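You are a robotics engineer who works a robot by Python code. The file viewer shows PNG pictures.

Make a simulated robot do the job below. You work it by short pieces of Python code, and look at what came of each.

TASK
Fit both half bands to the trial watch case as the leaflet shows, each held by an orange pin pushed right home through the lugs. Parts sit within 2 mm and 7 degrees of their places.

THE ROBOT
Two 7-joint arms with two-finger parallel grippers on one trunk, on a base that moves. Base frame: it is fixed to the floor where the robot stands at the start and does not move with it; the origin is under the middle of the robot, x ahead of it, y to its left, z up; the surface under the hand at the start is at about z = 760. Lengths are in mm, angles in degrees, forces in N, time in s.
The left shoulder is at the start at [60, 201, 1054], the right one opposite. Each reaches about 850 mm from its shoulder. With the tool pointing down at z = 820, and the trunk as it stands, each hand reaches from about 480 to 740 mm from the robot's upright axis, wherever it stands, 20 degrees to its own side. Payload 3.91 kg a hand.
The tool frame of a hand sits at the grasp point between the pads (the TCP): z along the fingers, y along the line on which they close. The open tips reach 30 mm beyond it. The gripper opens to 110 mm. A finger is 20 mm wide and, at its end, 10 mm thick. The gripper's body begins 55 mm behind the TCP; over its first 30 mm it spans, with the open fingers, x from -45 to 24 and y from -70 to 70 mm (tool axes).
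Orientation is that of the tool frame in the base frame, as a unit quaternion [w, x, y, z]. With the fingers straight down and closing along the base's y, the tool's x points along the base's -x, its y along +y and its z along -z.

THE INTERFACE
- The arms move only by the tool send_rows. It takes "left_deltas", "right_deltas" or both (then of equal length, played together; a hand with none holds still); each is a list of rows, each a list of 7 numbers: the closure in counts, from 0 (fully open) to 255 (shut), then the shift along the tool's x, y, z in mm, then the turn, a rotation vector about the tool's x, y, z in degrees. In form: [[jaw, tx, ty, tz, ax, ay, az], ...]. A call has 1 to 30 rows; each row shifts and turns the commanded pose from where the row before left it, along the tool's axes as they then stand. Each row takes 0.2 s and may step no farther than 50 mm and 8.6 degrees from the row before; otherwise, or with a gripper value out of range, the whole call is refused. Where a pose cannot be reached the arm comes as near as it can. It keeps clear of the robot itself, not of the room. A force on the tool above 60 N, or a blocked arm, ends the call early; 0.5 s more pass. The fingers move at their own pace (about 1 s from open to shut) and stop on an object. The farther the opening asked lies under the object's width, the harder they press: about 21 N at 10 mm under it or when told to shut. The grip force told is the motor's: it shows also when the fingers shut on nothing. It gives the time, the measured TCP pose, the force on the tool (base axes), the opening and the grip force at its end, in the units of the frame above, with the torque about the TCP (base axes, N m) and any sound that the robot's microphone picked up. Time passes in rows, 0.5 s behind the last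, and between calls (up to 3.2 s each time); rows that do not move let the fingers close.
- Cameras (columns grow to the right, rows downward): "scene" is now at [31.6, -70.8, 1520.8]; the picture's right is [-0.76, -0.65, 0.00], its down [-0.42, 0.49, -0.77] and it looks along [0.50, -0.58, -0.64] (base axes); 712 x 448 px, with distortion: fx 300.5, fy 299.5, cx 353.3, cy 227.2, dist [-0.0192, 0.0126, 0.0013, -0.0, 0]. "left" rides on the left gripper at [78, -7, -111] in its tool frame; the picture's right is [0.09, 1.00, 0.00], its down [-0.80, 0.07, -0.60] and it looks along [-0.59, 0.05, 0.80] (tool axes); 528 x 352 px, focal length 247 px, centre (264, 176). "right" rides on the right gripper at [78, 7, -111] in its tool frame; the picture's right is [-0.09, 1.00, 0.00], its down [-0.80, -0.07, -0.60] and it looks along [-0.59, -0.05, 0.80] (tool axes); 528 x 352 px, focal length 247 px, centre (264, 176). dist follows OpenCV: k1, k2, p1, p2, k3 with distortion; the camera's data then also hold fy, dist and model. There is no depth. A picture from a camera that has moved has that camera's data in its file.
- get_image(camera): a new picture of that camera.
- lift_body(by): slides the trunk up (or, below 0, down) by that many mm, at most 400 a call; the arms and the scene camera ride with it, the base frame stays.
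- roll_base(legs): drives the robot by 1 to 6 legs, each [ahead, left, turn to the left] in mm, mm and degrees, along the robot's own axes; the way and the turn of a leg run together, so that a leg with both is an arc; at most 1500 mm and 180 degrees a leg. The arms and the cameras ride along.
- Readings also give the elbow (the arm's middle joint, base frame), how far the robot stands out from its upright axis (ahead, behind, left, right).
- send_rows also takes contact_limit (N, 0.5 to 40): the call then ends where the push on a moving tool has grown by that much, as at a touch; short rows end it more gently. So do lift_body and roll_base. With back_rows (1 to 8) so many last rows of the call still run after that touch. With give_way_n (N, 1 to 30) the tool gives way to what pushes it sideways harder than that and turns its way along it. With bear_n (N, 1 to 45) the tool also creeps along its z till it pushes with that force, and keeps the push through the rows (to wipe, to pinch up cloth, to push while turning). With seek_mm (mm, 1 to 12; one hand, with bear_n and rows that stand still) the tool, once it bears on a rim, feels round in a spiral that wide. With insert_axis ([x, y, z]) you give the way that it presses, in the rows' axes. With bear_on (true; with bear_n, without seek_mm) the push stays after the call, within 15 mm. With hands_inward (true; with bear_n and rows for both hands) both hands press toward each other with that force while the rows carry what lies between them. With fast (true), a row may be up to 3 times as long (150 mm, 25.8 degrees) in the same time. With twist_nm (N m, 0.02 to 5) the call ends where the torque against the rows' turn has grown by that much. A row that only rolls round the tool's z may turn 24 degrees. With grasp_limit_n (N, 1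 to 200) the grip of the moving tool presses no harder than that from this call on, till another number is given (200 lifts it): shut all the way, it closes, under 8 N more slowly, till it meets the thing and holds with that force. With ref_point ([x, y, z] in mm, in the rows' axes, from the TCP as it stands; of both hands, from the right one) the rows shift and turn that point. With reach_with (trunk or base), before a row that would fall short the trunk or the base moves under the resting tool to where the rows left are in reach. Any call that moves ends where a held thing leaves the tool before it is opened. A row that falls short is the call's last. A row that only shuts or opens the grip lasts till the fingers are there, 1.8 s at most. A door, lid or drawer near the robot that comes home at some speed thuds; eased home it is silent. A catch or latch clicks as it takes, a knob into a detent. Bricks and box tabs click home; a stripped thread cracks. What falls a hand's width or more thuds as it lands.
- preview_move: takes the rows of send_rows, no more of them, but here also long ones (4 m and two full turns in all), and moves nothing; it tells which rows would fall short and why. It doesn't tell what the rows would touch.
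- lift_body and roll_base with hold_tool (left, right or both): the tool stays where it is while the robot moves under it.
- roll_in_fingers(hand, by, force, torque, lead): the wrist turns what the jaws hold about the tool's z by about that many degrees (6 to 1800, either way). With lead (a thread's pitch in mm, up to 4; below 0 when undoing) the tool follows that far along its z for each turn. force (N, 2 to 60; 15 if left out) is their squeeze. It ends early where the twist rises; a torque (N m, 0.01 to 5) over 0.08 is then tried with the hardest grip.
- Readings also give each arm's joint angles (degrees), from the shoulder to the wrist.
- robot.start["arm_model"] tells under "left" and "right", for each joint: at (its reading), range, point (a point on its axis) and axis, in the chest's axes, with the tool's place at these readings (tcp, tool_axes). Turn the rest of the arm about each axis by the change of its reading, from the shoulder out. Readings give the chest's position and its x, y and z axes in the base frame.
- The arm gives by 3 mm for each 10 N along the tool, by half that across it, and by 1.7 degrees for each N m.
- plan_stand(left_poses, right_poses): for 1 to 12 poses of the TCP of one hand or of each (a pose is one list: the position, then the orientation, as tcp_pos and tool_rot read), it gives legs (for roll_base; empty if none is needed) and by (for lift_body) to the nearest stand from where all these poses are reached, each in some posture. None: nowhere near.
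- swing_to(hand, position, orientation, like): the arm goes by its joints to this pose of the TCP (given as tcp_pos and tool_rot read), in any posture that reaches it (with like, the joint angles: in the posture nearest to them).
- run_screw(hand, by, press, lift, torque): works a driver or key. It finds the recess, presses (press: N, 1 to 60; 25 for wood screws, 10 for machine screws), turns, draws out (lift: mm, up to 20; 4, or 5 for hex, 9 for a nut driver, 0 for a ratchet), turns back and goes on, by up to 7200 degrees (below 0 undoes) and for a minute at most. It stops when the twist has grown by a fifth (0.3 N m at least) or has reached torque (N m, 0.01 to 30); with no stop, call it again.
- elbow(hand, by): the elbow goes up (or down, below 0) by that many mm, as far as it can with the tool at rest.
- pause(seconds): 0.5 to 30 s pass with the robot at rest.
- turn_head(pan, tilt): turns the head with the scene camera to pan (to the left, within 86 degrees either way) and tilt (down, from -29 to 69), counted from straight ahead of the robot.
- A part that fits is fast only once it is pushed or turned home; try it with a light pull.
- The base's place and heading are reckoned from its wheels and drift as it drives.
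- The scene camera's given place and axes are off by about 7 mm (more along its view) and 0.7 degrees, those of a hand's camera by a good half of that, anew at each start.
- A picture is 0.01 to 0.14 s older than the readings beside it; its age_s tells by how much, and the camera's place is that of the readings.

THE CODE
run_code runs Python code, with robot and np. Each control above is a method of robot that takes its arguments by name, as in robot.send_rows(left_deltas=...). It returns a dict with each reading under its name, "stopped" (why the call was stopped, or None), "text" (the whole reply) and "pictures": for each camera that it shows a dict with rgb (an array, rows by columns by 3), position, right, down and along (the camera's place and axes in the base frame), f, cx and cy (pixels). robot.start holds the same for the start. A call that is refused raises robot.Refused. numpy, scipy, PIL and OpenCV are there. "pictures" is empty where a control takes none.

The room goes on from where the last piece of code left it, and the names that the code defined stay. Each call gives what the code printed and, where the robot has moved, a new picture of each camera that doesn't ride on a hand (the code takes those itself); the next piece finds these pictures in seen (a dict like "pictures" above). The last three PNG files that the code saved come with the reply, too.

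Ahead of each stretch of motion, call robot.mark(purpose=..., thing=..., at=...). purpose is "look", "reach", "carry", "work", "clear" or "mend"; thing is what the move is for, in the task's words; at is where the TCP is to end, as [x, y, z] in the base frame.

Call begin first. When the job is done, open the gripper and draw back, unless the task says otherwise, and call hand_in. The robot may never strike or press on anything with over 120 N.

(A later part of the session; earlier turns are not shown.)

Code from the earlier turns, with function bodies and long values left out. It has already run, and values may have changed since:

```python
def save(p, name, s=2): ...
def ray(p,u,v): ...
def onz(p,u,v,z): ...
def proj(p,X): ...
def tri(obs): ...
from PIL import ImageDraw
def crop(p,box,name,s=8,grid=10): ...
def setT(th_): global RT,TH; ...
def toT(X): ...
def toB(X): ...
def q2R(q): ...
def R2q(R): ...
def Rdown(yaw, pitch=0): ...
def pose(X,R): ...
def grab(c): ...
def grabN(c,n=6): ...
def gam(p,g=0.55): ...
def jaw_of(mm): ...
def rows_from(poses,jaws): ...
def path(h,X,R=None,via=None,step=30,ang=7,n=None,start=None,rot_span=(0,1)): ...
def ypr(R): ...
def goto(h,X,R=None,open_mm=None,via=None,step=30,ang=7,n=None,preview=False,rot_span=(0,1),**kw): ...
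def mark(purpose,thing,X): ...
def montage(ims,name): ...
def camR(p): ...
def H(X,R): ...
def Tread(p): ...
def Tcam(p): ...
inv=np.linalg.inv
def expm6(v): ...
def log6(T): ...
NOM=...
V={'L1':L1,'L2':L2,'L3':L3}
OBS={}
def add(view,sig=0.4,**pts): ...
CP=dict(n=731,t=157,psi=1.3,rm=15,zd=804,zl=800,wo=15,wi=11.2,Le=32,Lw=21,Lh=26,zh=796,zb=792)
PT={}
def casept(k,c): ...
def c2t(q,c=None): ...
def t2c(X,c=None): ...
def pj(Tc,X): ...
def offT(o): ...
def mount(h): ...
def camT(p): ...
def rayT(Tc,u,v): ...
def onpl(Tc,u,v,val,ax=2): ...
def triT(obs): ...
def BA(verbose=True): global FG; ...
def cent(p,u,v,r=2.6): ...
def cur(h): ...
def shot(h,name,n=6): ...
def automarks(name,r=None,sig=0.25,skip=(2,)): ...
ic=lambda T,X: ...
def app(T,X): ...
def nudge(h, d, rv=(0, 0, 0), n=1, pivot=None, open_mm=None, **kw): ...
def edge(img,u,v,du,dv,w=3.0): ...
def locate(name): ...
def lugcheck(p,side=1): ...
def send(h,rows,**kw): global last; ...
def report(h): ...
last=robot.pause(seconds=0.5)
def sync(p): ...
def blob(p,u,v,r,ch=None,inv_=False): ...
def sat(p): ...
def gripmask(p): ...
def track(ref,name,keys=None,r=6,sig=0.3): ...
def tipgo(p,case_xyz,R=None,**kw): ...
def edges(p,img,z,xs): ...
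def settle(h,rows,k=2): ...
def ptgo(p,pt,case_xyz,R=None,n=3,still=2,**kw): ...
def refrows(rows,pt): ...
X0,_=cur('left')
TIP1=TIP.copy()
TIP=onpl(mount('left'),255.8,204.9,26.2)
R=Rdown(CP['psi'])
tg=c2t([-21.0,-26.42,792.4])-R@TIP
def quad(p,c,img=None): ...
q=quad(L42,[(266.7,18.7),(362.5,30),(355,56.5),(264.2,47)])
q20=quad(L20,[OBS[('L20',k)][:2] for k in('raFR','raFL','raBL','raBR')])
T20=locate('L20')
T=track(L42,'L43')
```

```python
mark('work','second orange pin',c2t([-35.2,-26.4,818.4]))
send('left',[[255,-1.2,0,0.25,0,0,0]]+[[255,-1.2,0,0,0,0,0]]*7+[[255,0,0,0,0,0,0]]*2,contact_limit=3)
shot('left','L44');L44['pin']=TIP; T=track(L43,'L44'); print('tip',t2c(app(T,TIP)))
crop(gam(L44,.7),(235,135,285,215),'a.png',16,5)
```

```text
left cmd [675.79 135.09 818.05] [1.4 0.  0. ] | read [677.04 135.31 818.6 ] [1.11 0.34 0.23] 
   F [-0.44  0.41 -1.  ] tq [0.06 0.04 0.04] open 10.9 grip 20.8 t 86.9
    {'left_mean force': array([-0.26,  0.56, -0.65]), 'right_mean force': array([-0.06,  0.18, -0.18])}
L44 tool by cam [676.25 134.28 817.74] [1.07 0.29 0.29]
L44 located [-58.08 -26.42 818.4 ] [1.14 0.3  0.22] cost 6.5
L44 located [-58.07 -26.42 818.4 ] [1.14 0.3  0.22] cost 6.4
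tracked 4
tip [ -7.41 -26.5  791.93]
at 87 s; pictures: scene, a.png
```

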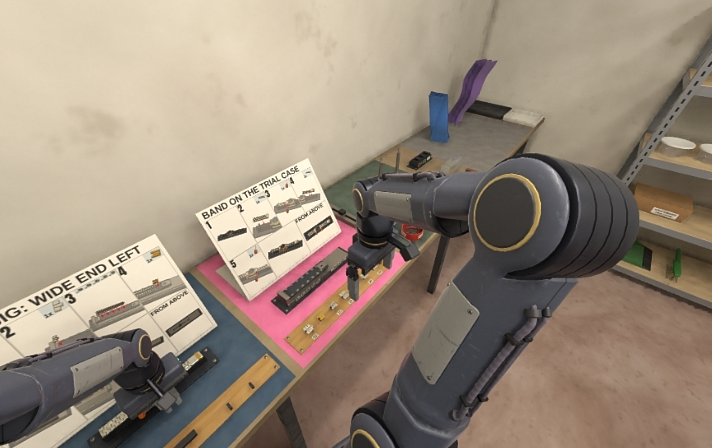

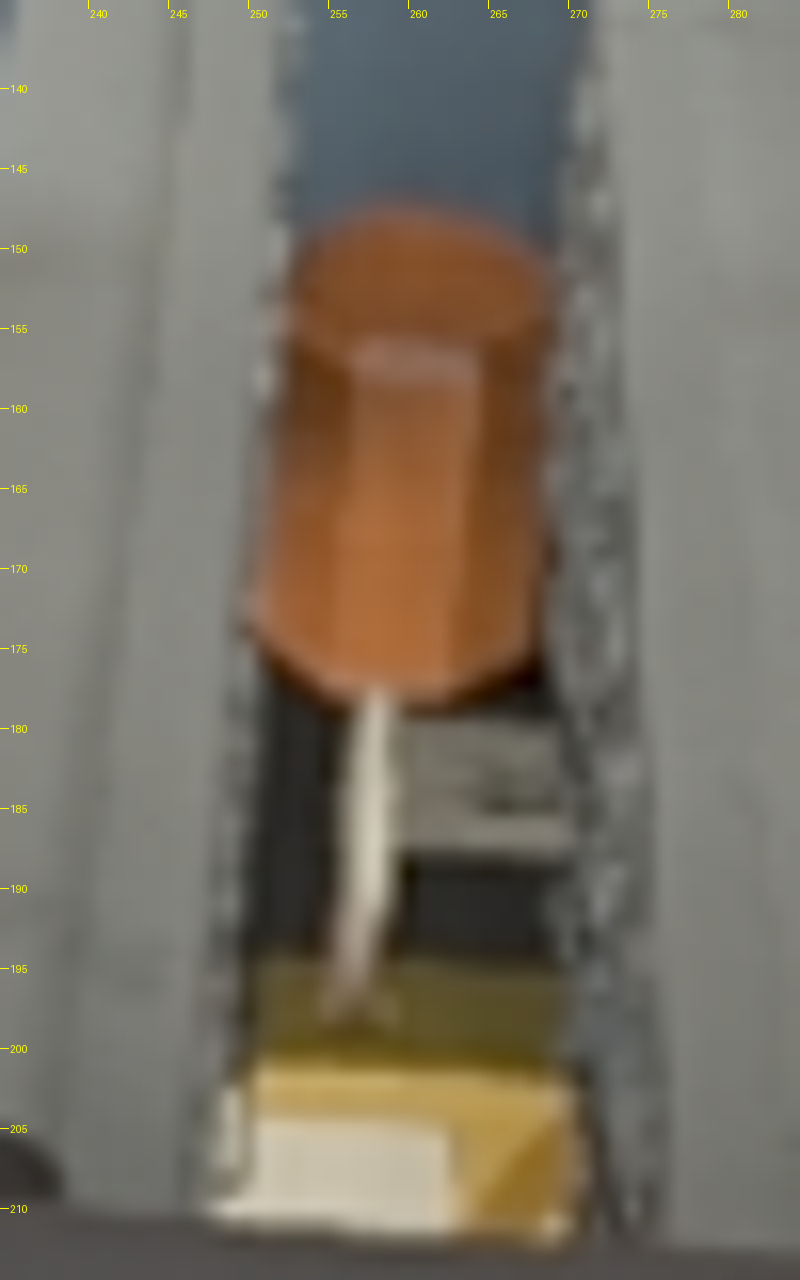

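```python
send('left',[[255,-3,0,0,0,0,0]]*5+[[255,-1.2,0,0,0,0,0]]*6,contact_limit=5)
shot('left','L45')
if not last['stopped']:
    send('left',[[255,-0.85,0,0,0,0,0]]*7+[[255,0,0,0,0,0,0]]*3,contact_limit=18)
shot('left','L46')
montage([crop(gam(p,.7),(240,135,280,215),'t1.jpg',14,5) for p in (L45,L46)],'a.png'); save(L46,'b.png',2)
```

```text
left cmd [697.99 135.63 818.05] [1.4 0.  0. ] | read [699.2  134.84 817.8 ] [1.26 0.24 0.27] 
   F [-1.85  0.22  0.3 ] tq [-0.03  0.01  0.08] open 10.9 grip 21.1 t 89.5
L45 tool by cam [698.47 135.34 818.68] [1.14 0.2  0.33]
left cmd [703.94 135.78 818.05] [1.4 0.  0. ] | read [699.7  134.78 817.7 ] [1.   1.01 0.32] 
   F [-11.34   0.76   1.8 ] tq [0.03 0.23 0.04] open 10.9 grip 20.5 t 91.6
    {'left_mean force': array([-11.21,   0.34,   1.49]), 'right_mean force': array([-0.1 , -0.1 ,  0.03])}
L46 tool by cam [699.3  134.97 818.53] [1.03 0.98 0.45]
at 92 s; pictures: scene, a.png, b.png
```

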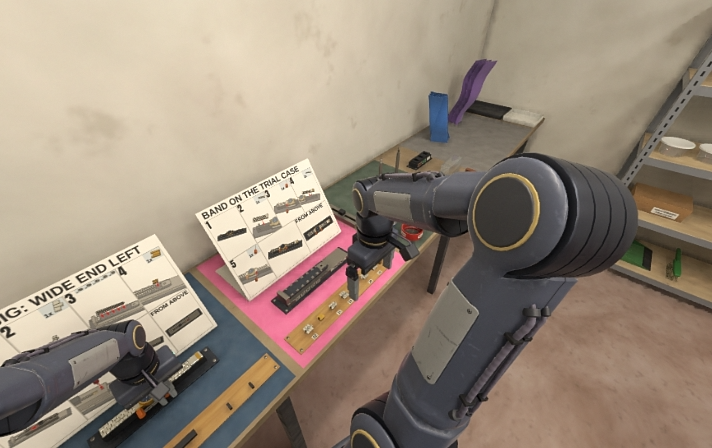

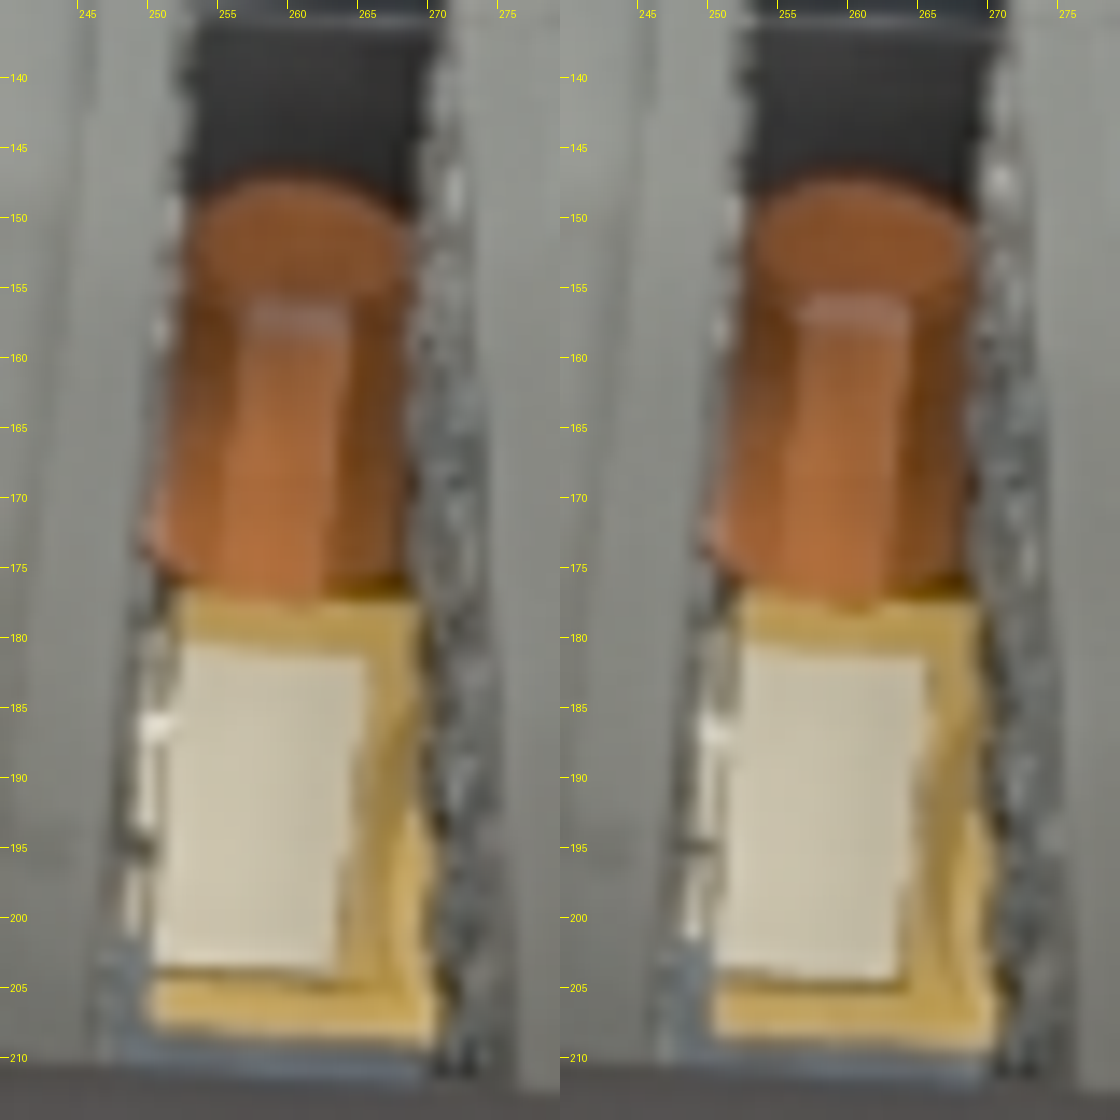

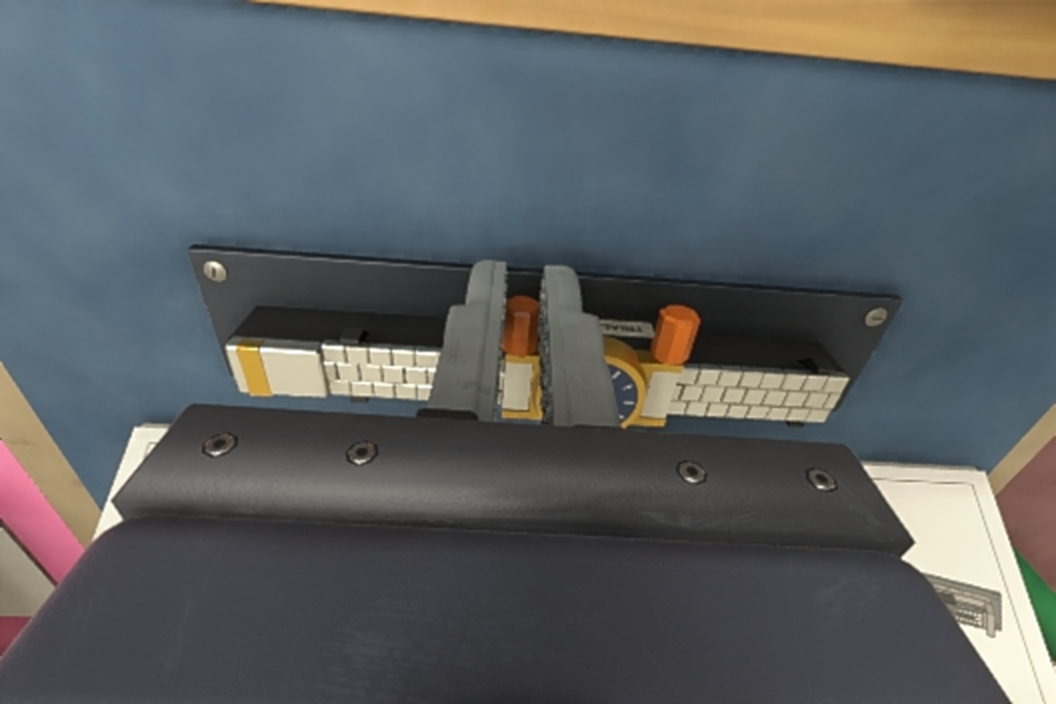

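```python
send('left',[[255,-1.0,0,0,0,0,0]]*4+[[255,0,0,0,0,0,0]]*3,contact_limit=12)
shot('left','L47')
send('left',[[255,2.4,0,0,0,0,0]]*4+[[255,0.7,0,0,0,0,0]]*2+[[255,0,0,0,0,0,0]]*4)
shot('left','L48')
montage([crop(gam(p,.7),(240,135,280,215),'t1.jpg',13,5) for p in (L46,L47,L48)],'a.png')
```

```text
left cmd [707.94 135.88 818.05] [1.4 0.  0. ] | read [701.17 135.19 817.2 ] [1.   1.52 0.35] 
   F [-15.87   0.75   2.1 ] tq [ 0.04  0.39 -0.03] open 10.9 grip 21.1 t 93.2
    {'left_mean force': array([-15.83,   0.75,   2.56]), 'right_mean force': array([0.07, 0.07, 0.17])}
L47 tool by cam [700.54 135.31 816.59] [0.92 1.47 0.41]
left cmd [696.94 135.61 818.05] [1.4 0.  0. ] | read [697.57 135.14 818.1 ] [1.   0.35 0.23] 
   F [ 0.01 -0.28 -0.8 ] tq [ 0.05  0.02 -0.01] open 10.9 grip 20.7 t 95.3
    {'left_mean force': array([ 0.07, -0.51, -0.79]), 'right_mean force': array([0.18, 0.03, 0.02])}
L48 tool by cam [697.55 134.78 817.74] [1.01 0.29 0.25]
at 95 s; pictures: scene, a.png
```

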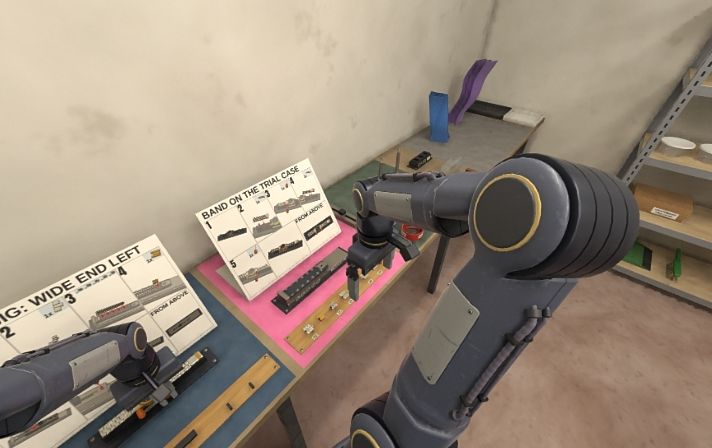

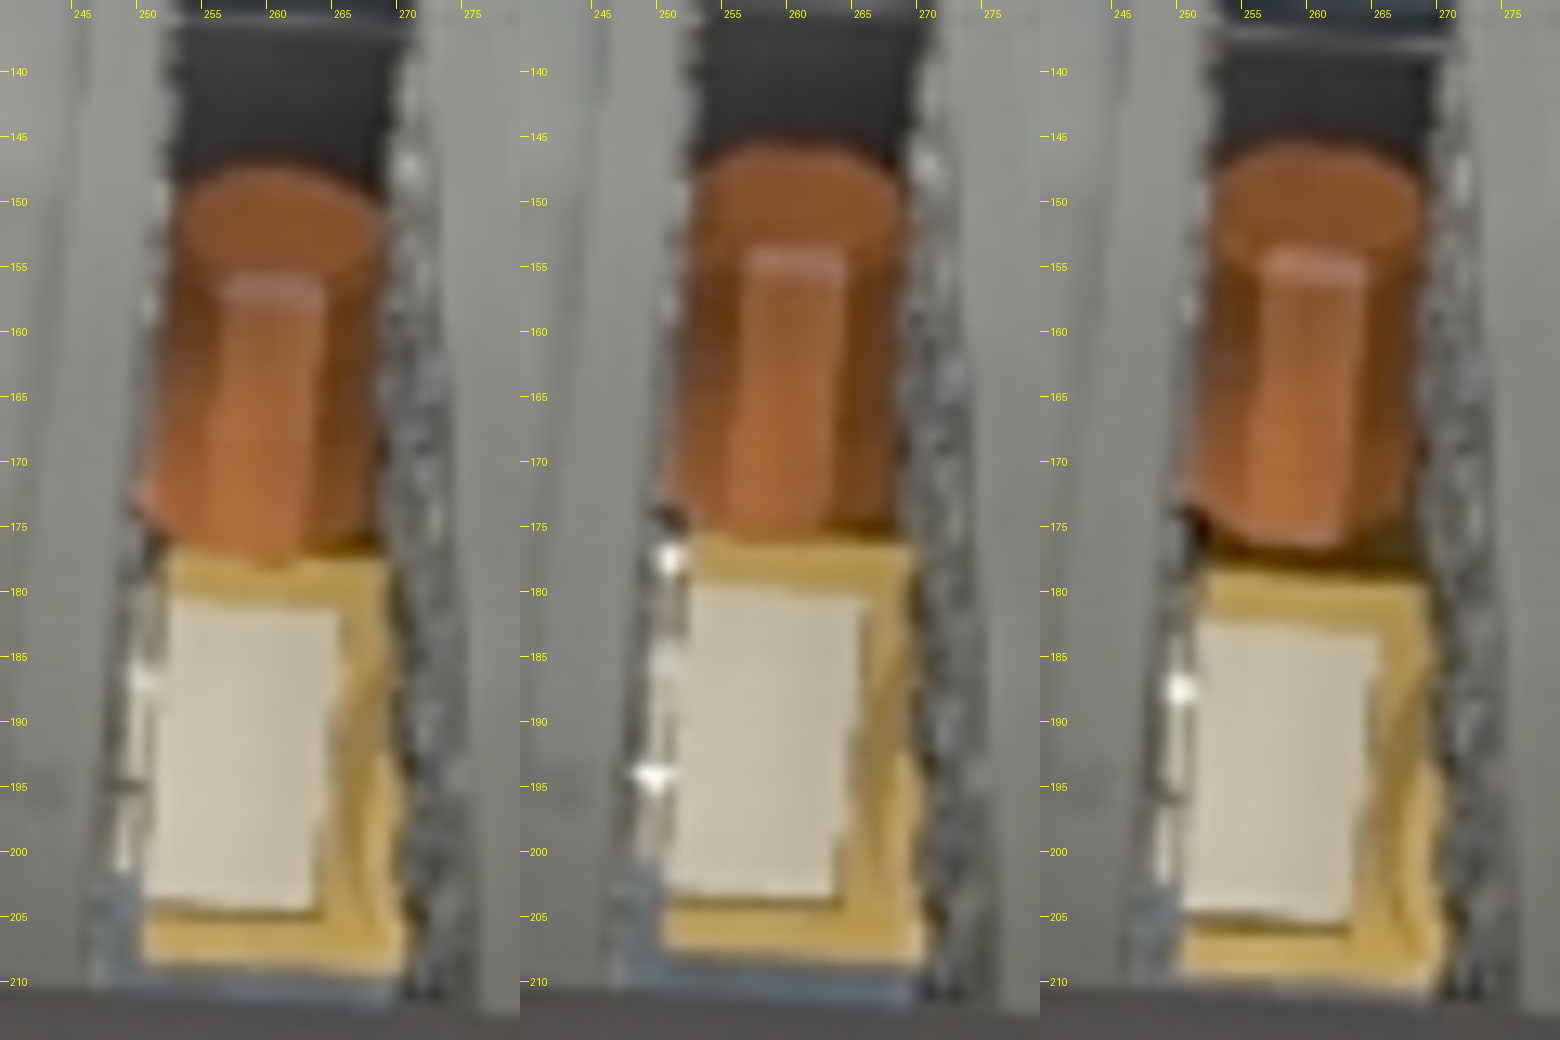

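```python
send('left',[[255,-1.2,0,0,0,0,0]]*3+[[255,0,0,0,0,0,0]]*3)
shot('left','L49')
montage([crop(gam(p,.7),(240,135,280,215),'t1.jpg',12,5) for p in (L47,L49)],'a.png')
```

```text
left cmd [700.54 135.7  818.05] [1.4 0.  0. ] | read [700.14 136.28 817.8 ] [1.   0.35 0.23] 
   F [-2.61 -0.3  -0.7 ] tq [-0.01  0.02  0.  ] open 10.9 grip 20.3 t 96.6
    {'left_mean force': array([-1.12,  0.34, -0.91]), 'right_mean force': array([-0.47,  0.26,  0.06])}
L49 tool by cam [698.45 136.16 817.72] [1.01 0.38 0.3 ]
at 97 s; pictures: scene, a.png
```

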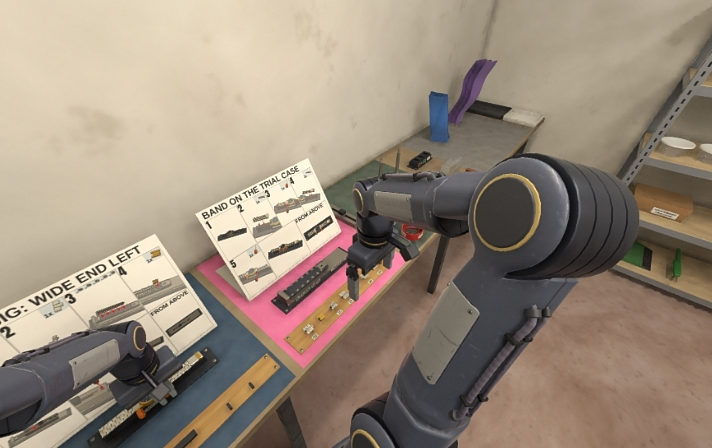

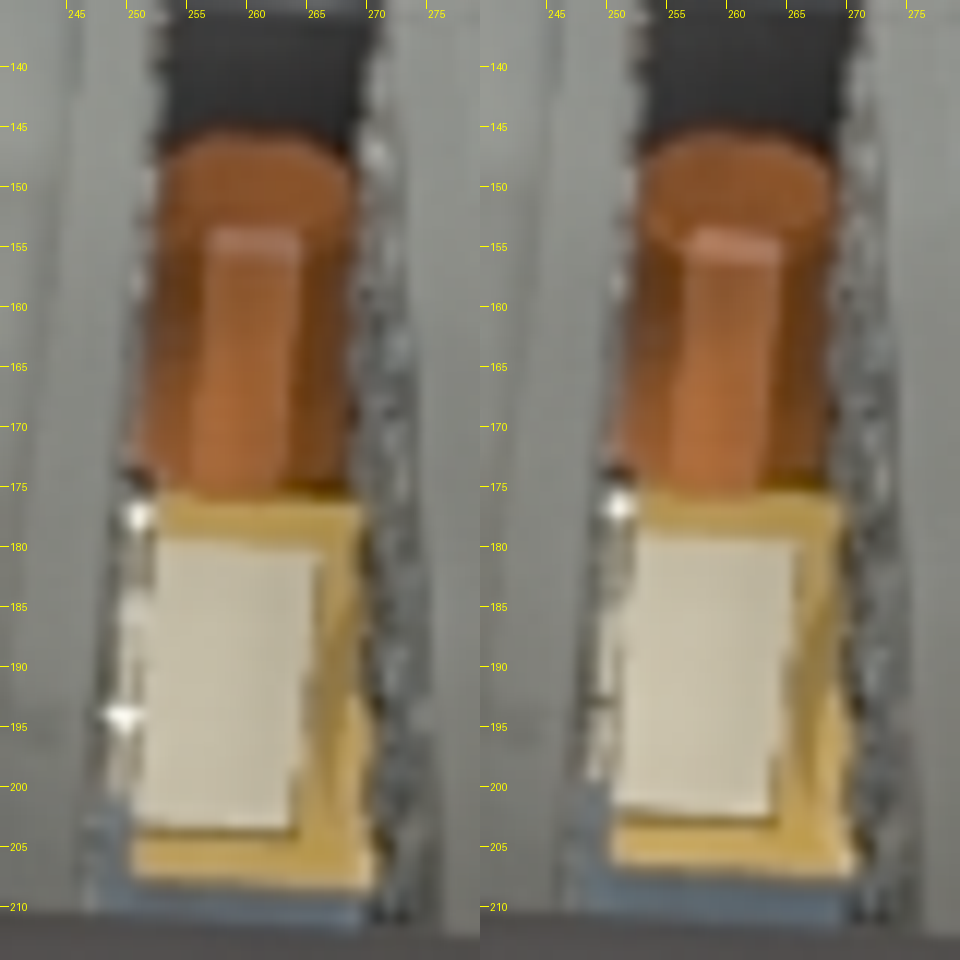

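```python
mark('clear','second orange pin',[630,185,960])
j=jaw_of(17)
send('left',[[j,0,0,0,0,0,0],[j,2,0,-3,0,0,0],[j,2,0,-10,0,0,0],[j,1,3,-15,0,0,0],[0,1,8,-12,0,0,0],[0,1,8,-10,0,0,0],[0,1,7,-8,0,0,0]])
shot('left','L50'); automarks('L50'); T=locate('L50')
crop(gam(L50,.7),(130,115,390,205),'a.png',6)
im=crop(gam(L50,.7),(215,122,305,192),'b.png',16,5); d=ImageDraw.Draw(im)
for s in(1,-1):
    for n0 in(-14.65,-32.65):
        q=pj(camT(L50),c2t([[n0,s*26.42+5.6*np.cos(a),792.1+5.6*np.sin(a)] for a in np.radians(np.arange(22.5,400,45))]))
        d.line([((u-215+.5)*16,(v-122+.5)*16) for u,v in q],fill=(0,255,255))
im.save('b.png')
```

```text
left cmd [691.91 161.49 876.05] [1.4 0.  0. ] | read [691.53 161.47 876.1 ] [1.   0.24 0.27] 
   F [-0.37  0.48 -0.7 ] tq [-0.02 -0.02  0.  ] open 110.0 grip 0.1 t 99.4
L50 tool by cam [691.04 160.82 876.87] [1.08 0.2  0.33]
L50 shift (np.float32(35.578007), np.float64(0.5), np.float64(-0.5)) 2.3478272244038294
L50 located [-41.11  -1.01 876.72] [1.06 0.16 0.25] cost 7.1
at 99 s; pictures: scene, a.png, b.png
```

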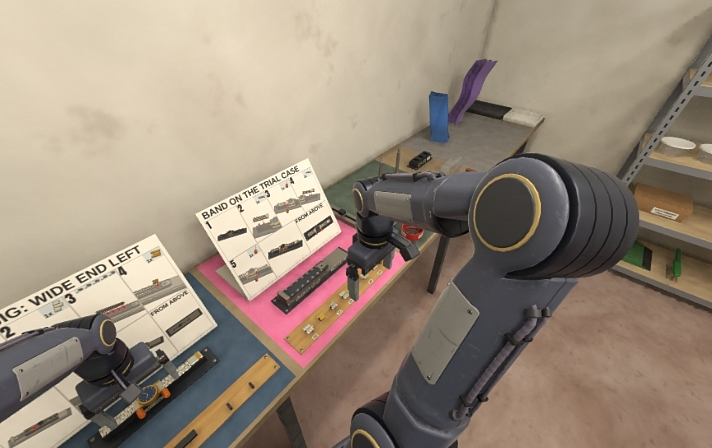

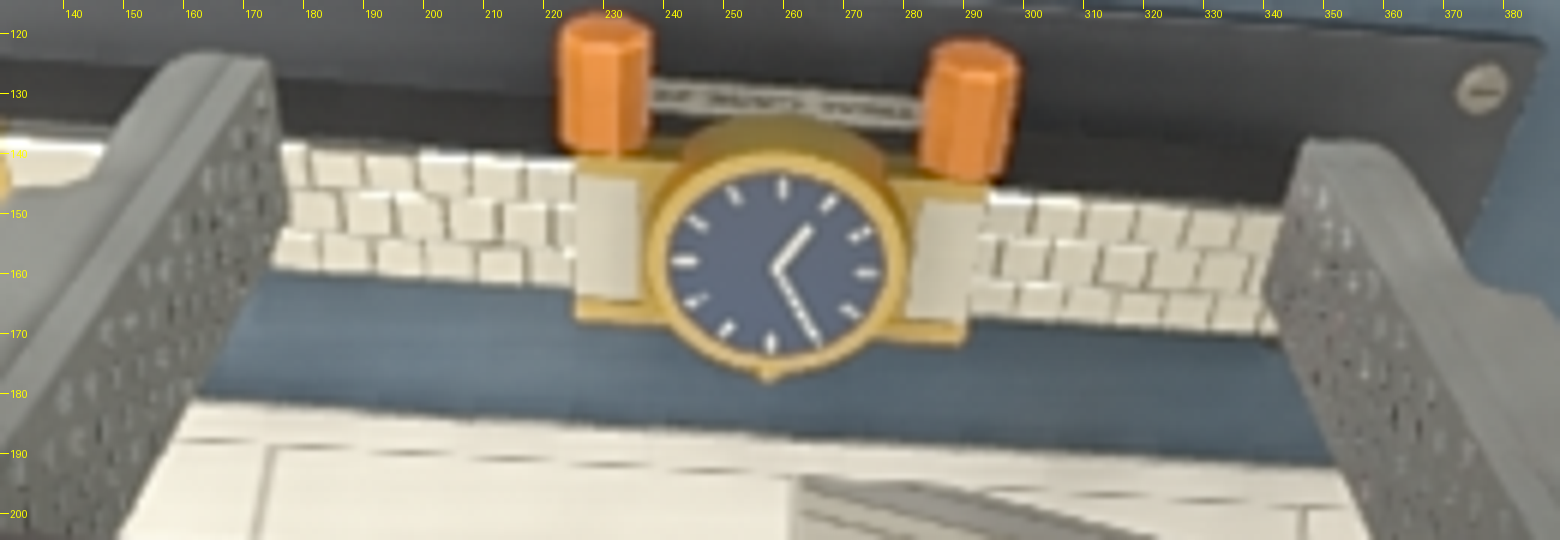

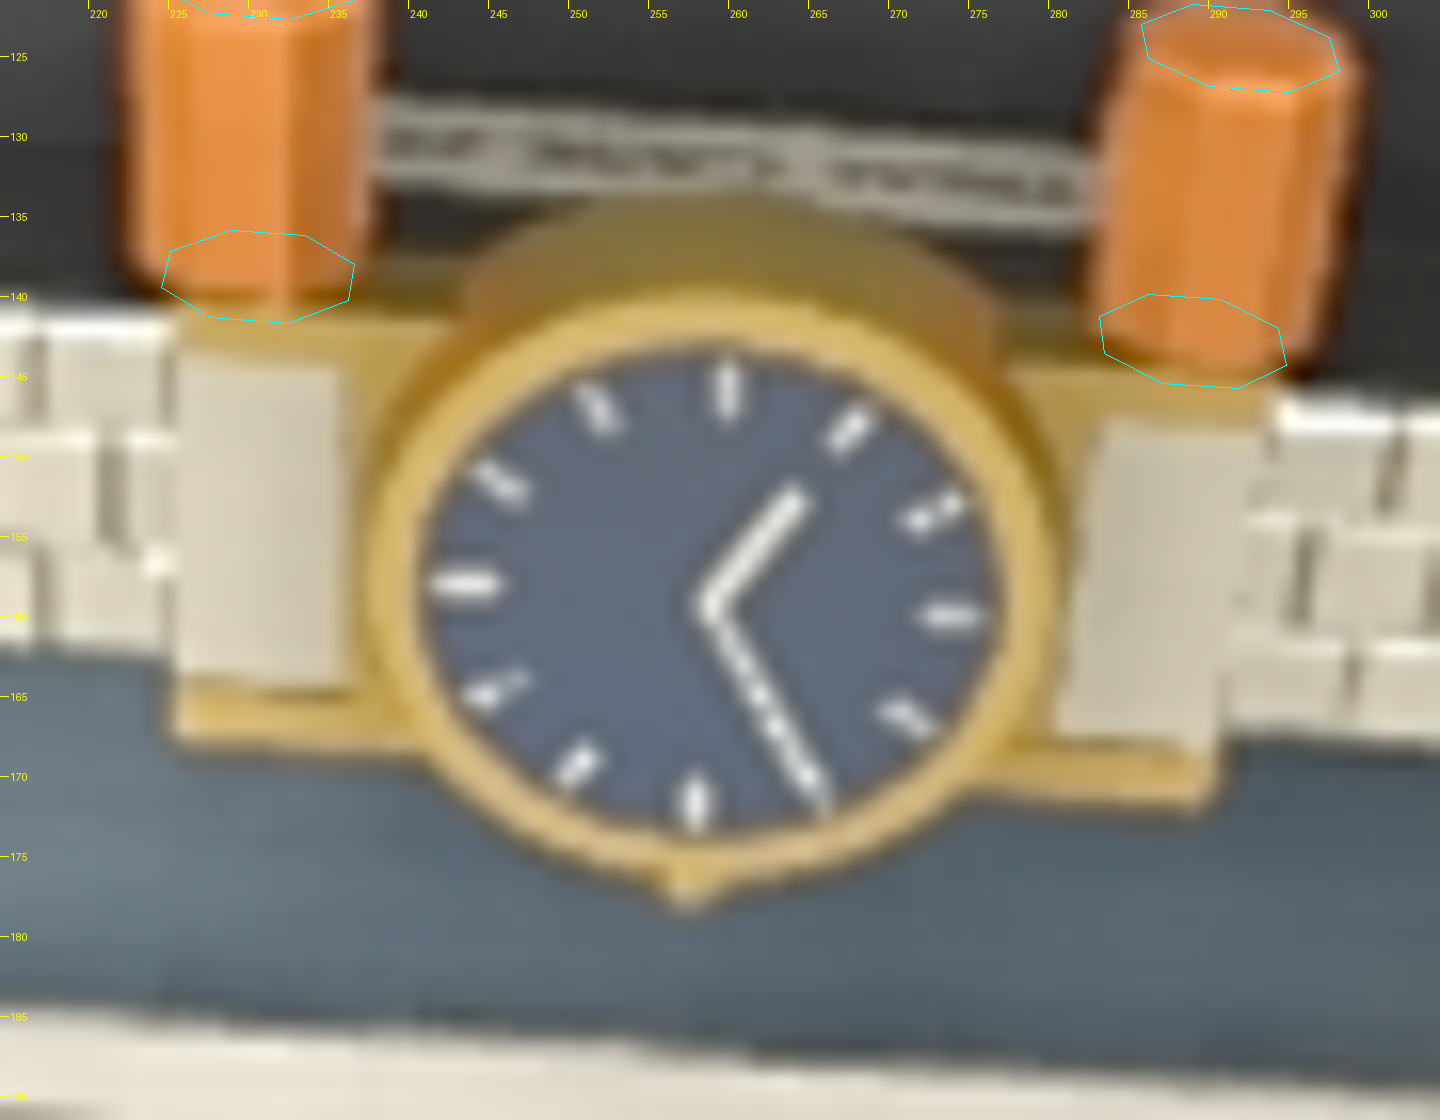

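```python
def headgap(p,uh,vh,ul,vl):
    Tc=camT(p) if 'T' in p else Tcam(p)@inv(NOM['left'])@mount('left')
    b=p['flt'][...,2]; vs=np.arange(int(round(vh))-3,int(round(vh))+4); pr=b[vs,uh-1:uh+2].mean(1); w=np.clip(pr-(pr.max()+max(pr[0],pr[-1]))/2,0,None); v=(w*vs).sum()/w.sum()
    e=np.mean([edge(b,u,vl,0,1) for u in(ul-2,ul,ul+2)],0)
    return round(float(t2c(onpl(Tc,*e,796.1))[0]-t2c(onpl(Tc,uh,v,797.7))[0]),2)
g=[headgap(L25,261,149.3,258,174.6),headgap(L47,261,154.6,259,179.7),headgap(L50,292,126.5,288,148),headgap(L50,230,122,230,144)]
print('pressed L,R / now L,R',g)
if g[2]-g[0]<0.9 and g[3]-g[1]<0.9:
    goto('left',[630,185,960],via=[[680,168,930]],step=30)
    shot('left','L51'); crop(gam(L51,.8),(130,130,350,210),'a.png',7,0).rotate(180).save('a.png')
    S2=grabN('scene'); crop(S2,(80,340,290,448),'b.png',7,0)
```

```text
pressed L,R / now L,R [20.46, 20.55, 21.38, 21.33]
at 99 s; pictures: none, as the robot has not moved
```

```python
print('light L,R',headgap(L28,261,148.2,258,173.8),headgap(L49,261,154.7,259,179.2),'L29',headgap(L29,261,143,257,165),'L45',headgap(L45,260,157,259,181))
montage([crop(gam(L46,.7),(312,146,357,220),'t1.jpg',13,5),crop(gam(L50,.7),(275,114,305,178),'t1.jpg',15,5),crop(gam(L50,.7),(215,110,245,174),'t1.jpg',15,5),crop(gam(L29,.7),(243,130,273,194),'t1.jpg',15,5)],'a.png')
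S2=grabN('scene'); R2=grabN('right')
montage([crop(gam(S2,.7),(120,372,180,428),'t1.jpg',14,5),crop(gam(R2,.7),(490,180,528,225),'t1.jpg',16,5)],'b.png')
```

```text
light L,R 21.31 20.17 L29 20.43 L45 20.48
at 99 s; pictures: a.png, b.png
```

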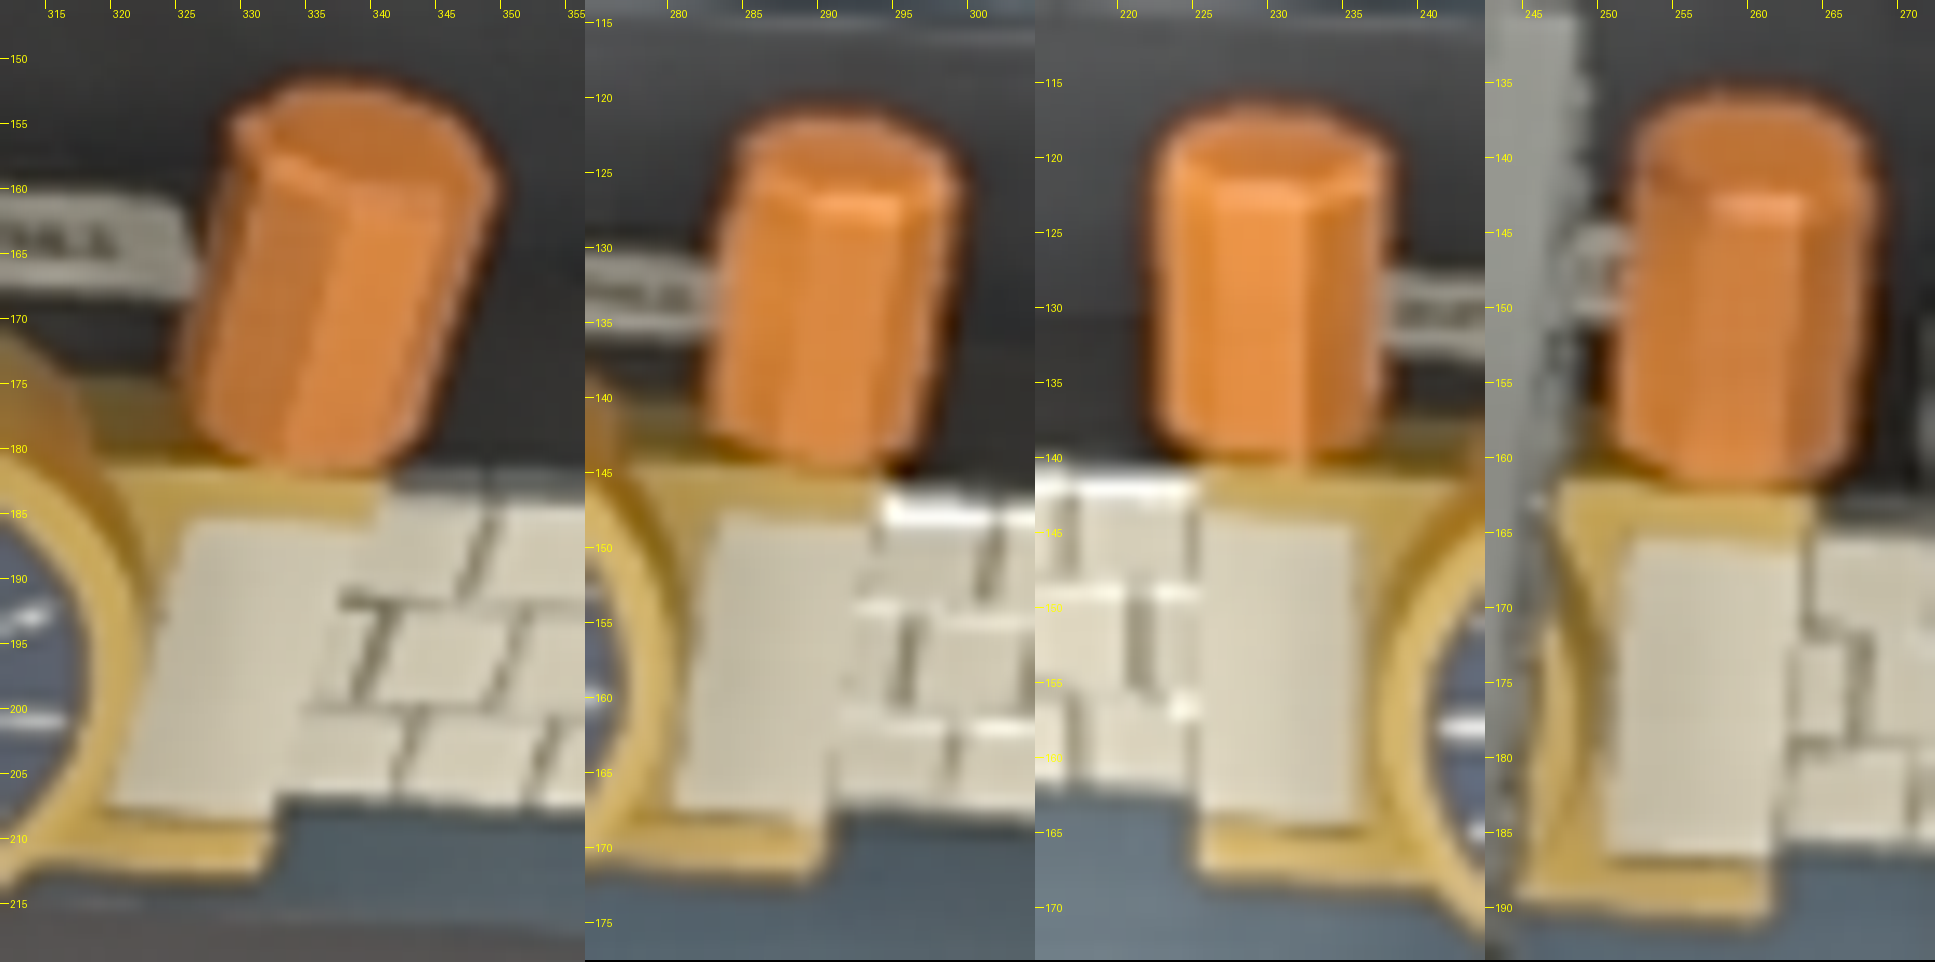

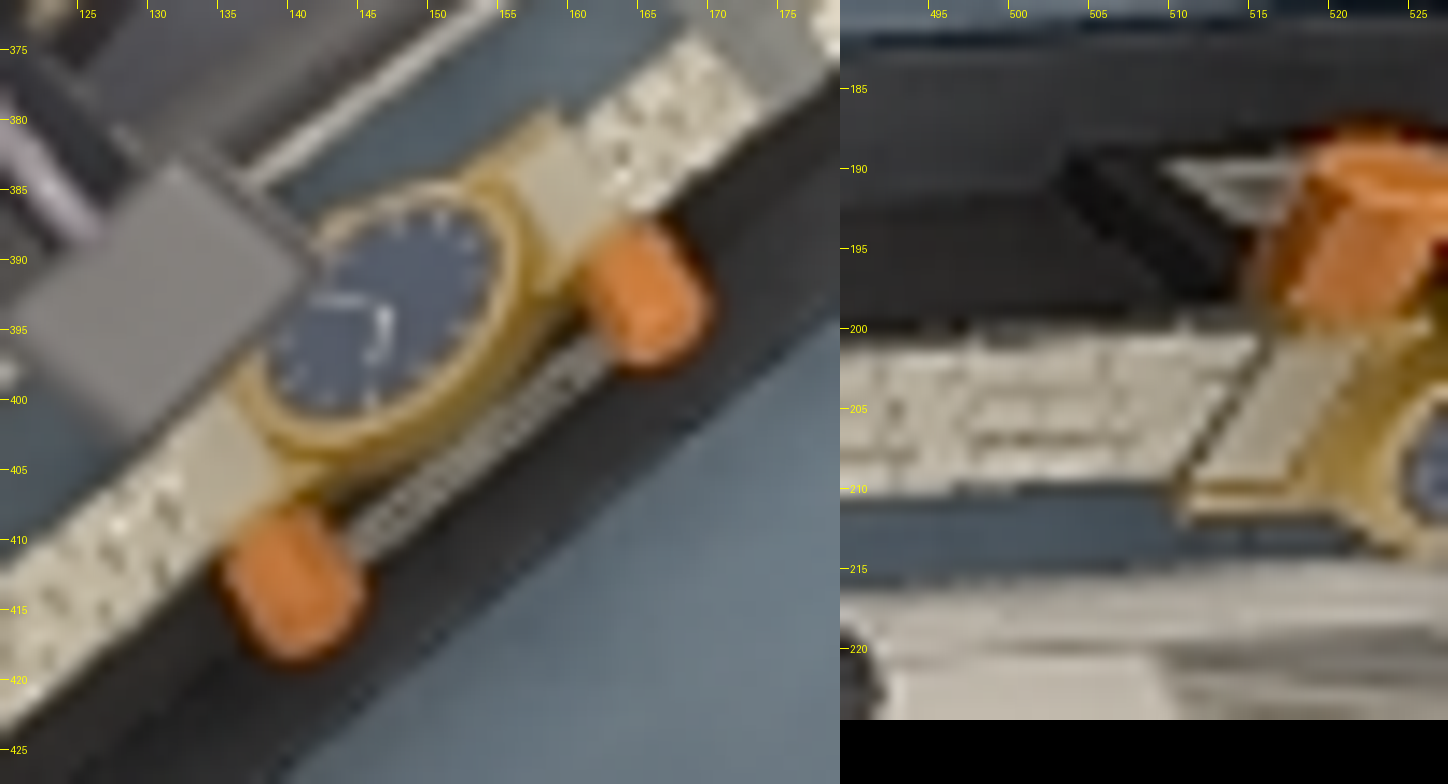

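```python
goto('left',[630,185,960],via=[[680,168,930]],step=30)
shot('left','L51'); crop(gam(L51,.8),(130,130,350,210),'a.png',7,0).rotate(180).save('a.png')
S2=grabN('scene'); crop(S2,(80,340,290,448),'b.png',7,0)
```

```text
left cmd [630. 185. 960.] [1.4 0.  0. ] | read [632.01 185.39 960.9 ] [1.11 0.13 0.32] 
   F [ 0.31 -0.84  0.4 ] tq [0.01 0.01 0.03] open 110.0 grip 0.1 t 101.0
L51 tool by cam [630.77 184.48 960.52] [1.04 0.09 0.3 ]
at 101 s; pictures: scene, a.png, b.png
```

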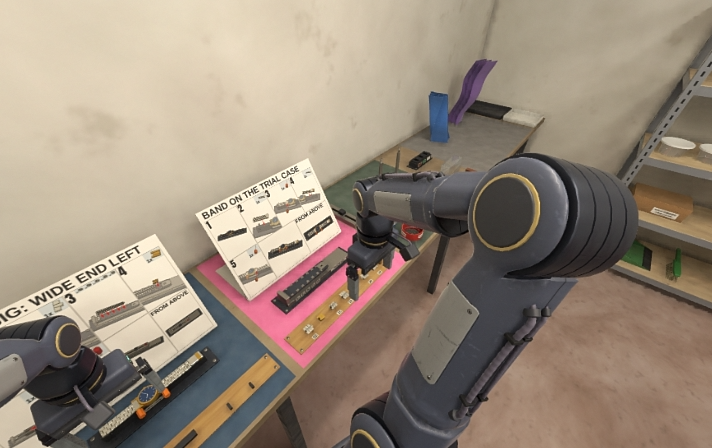

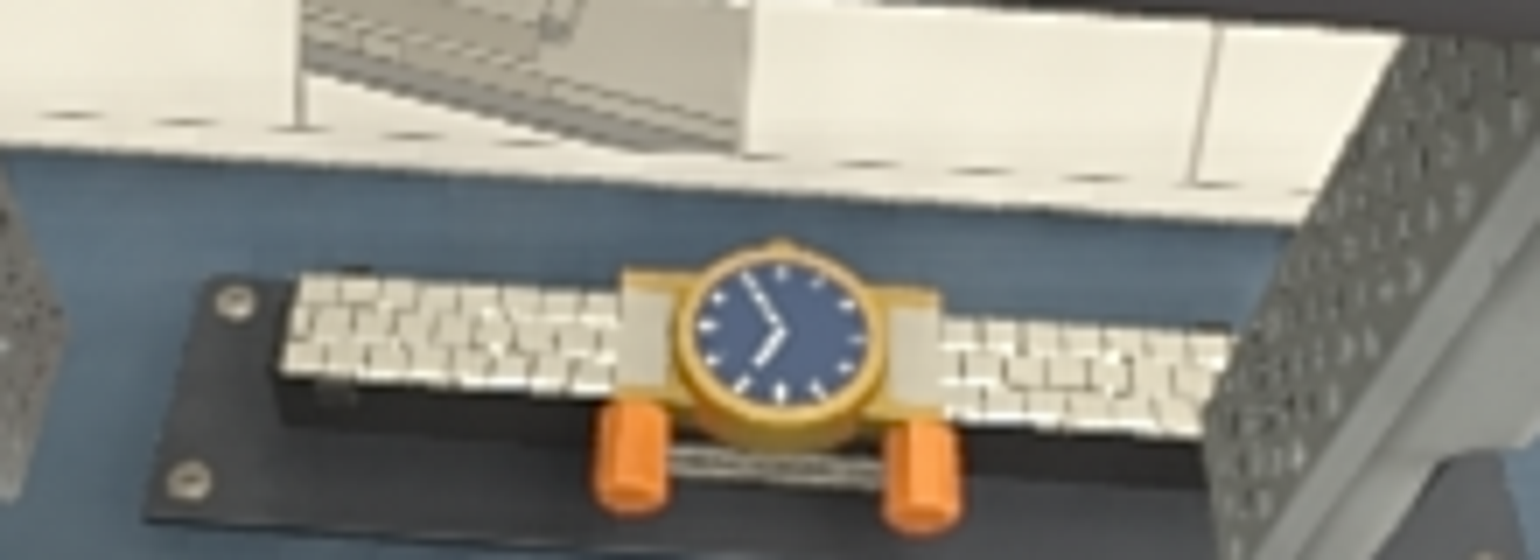

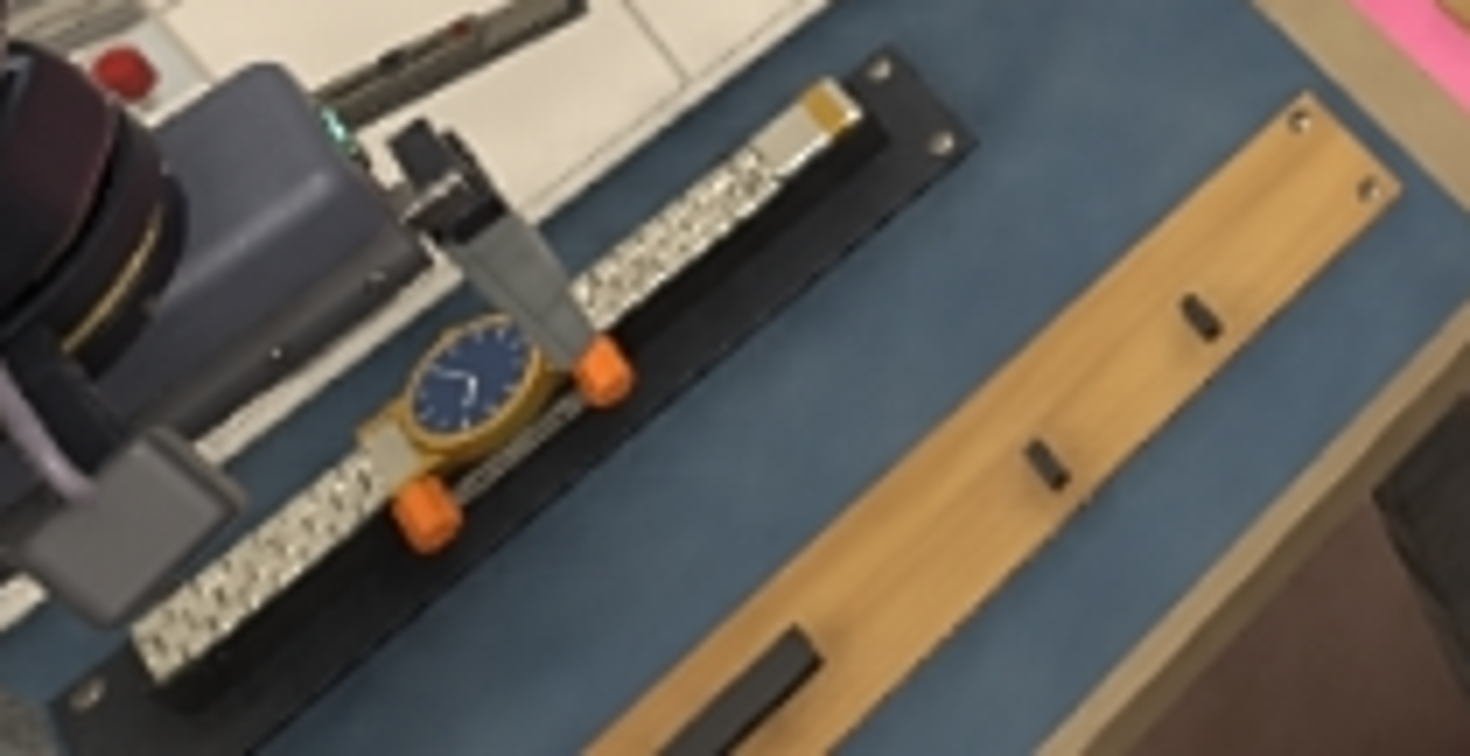

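Request:
hand_in()

```text
Handed in.
```

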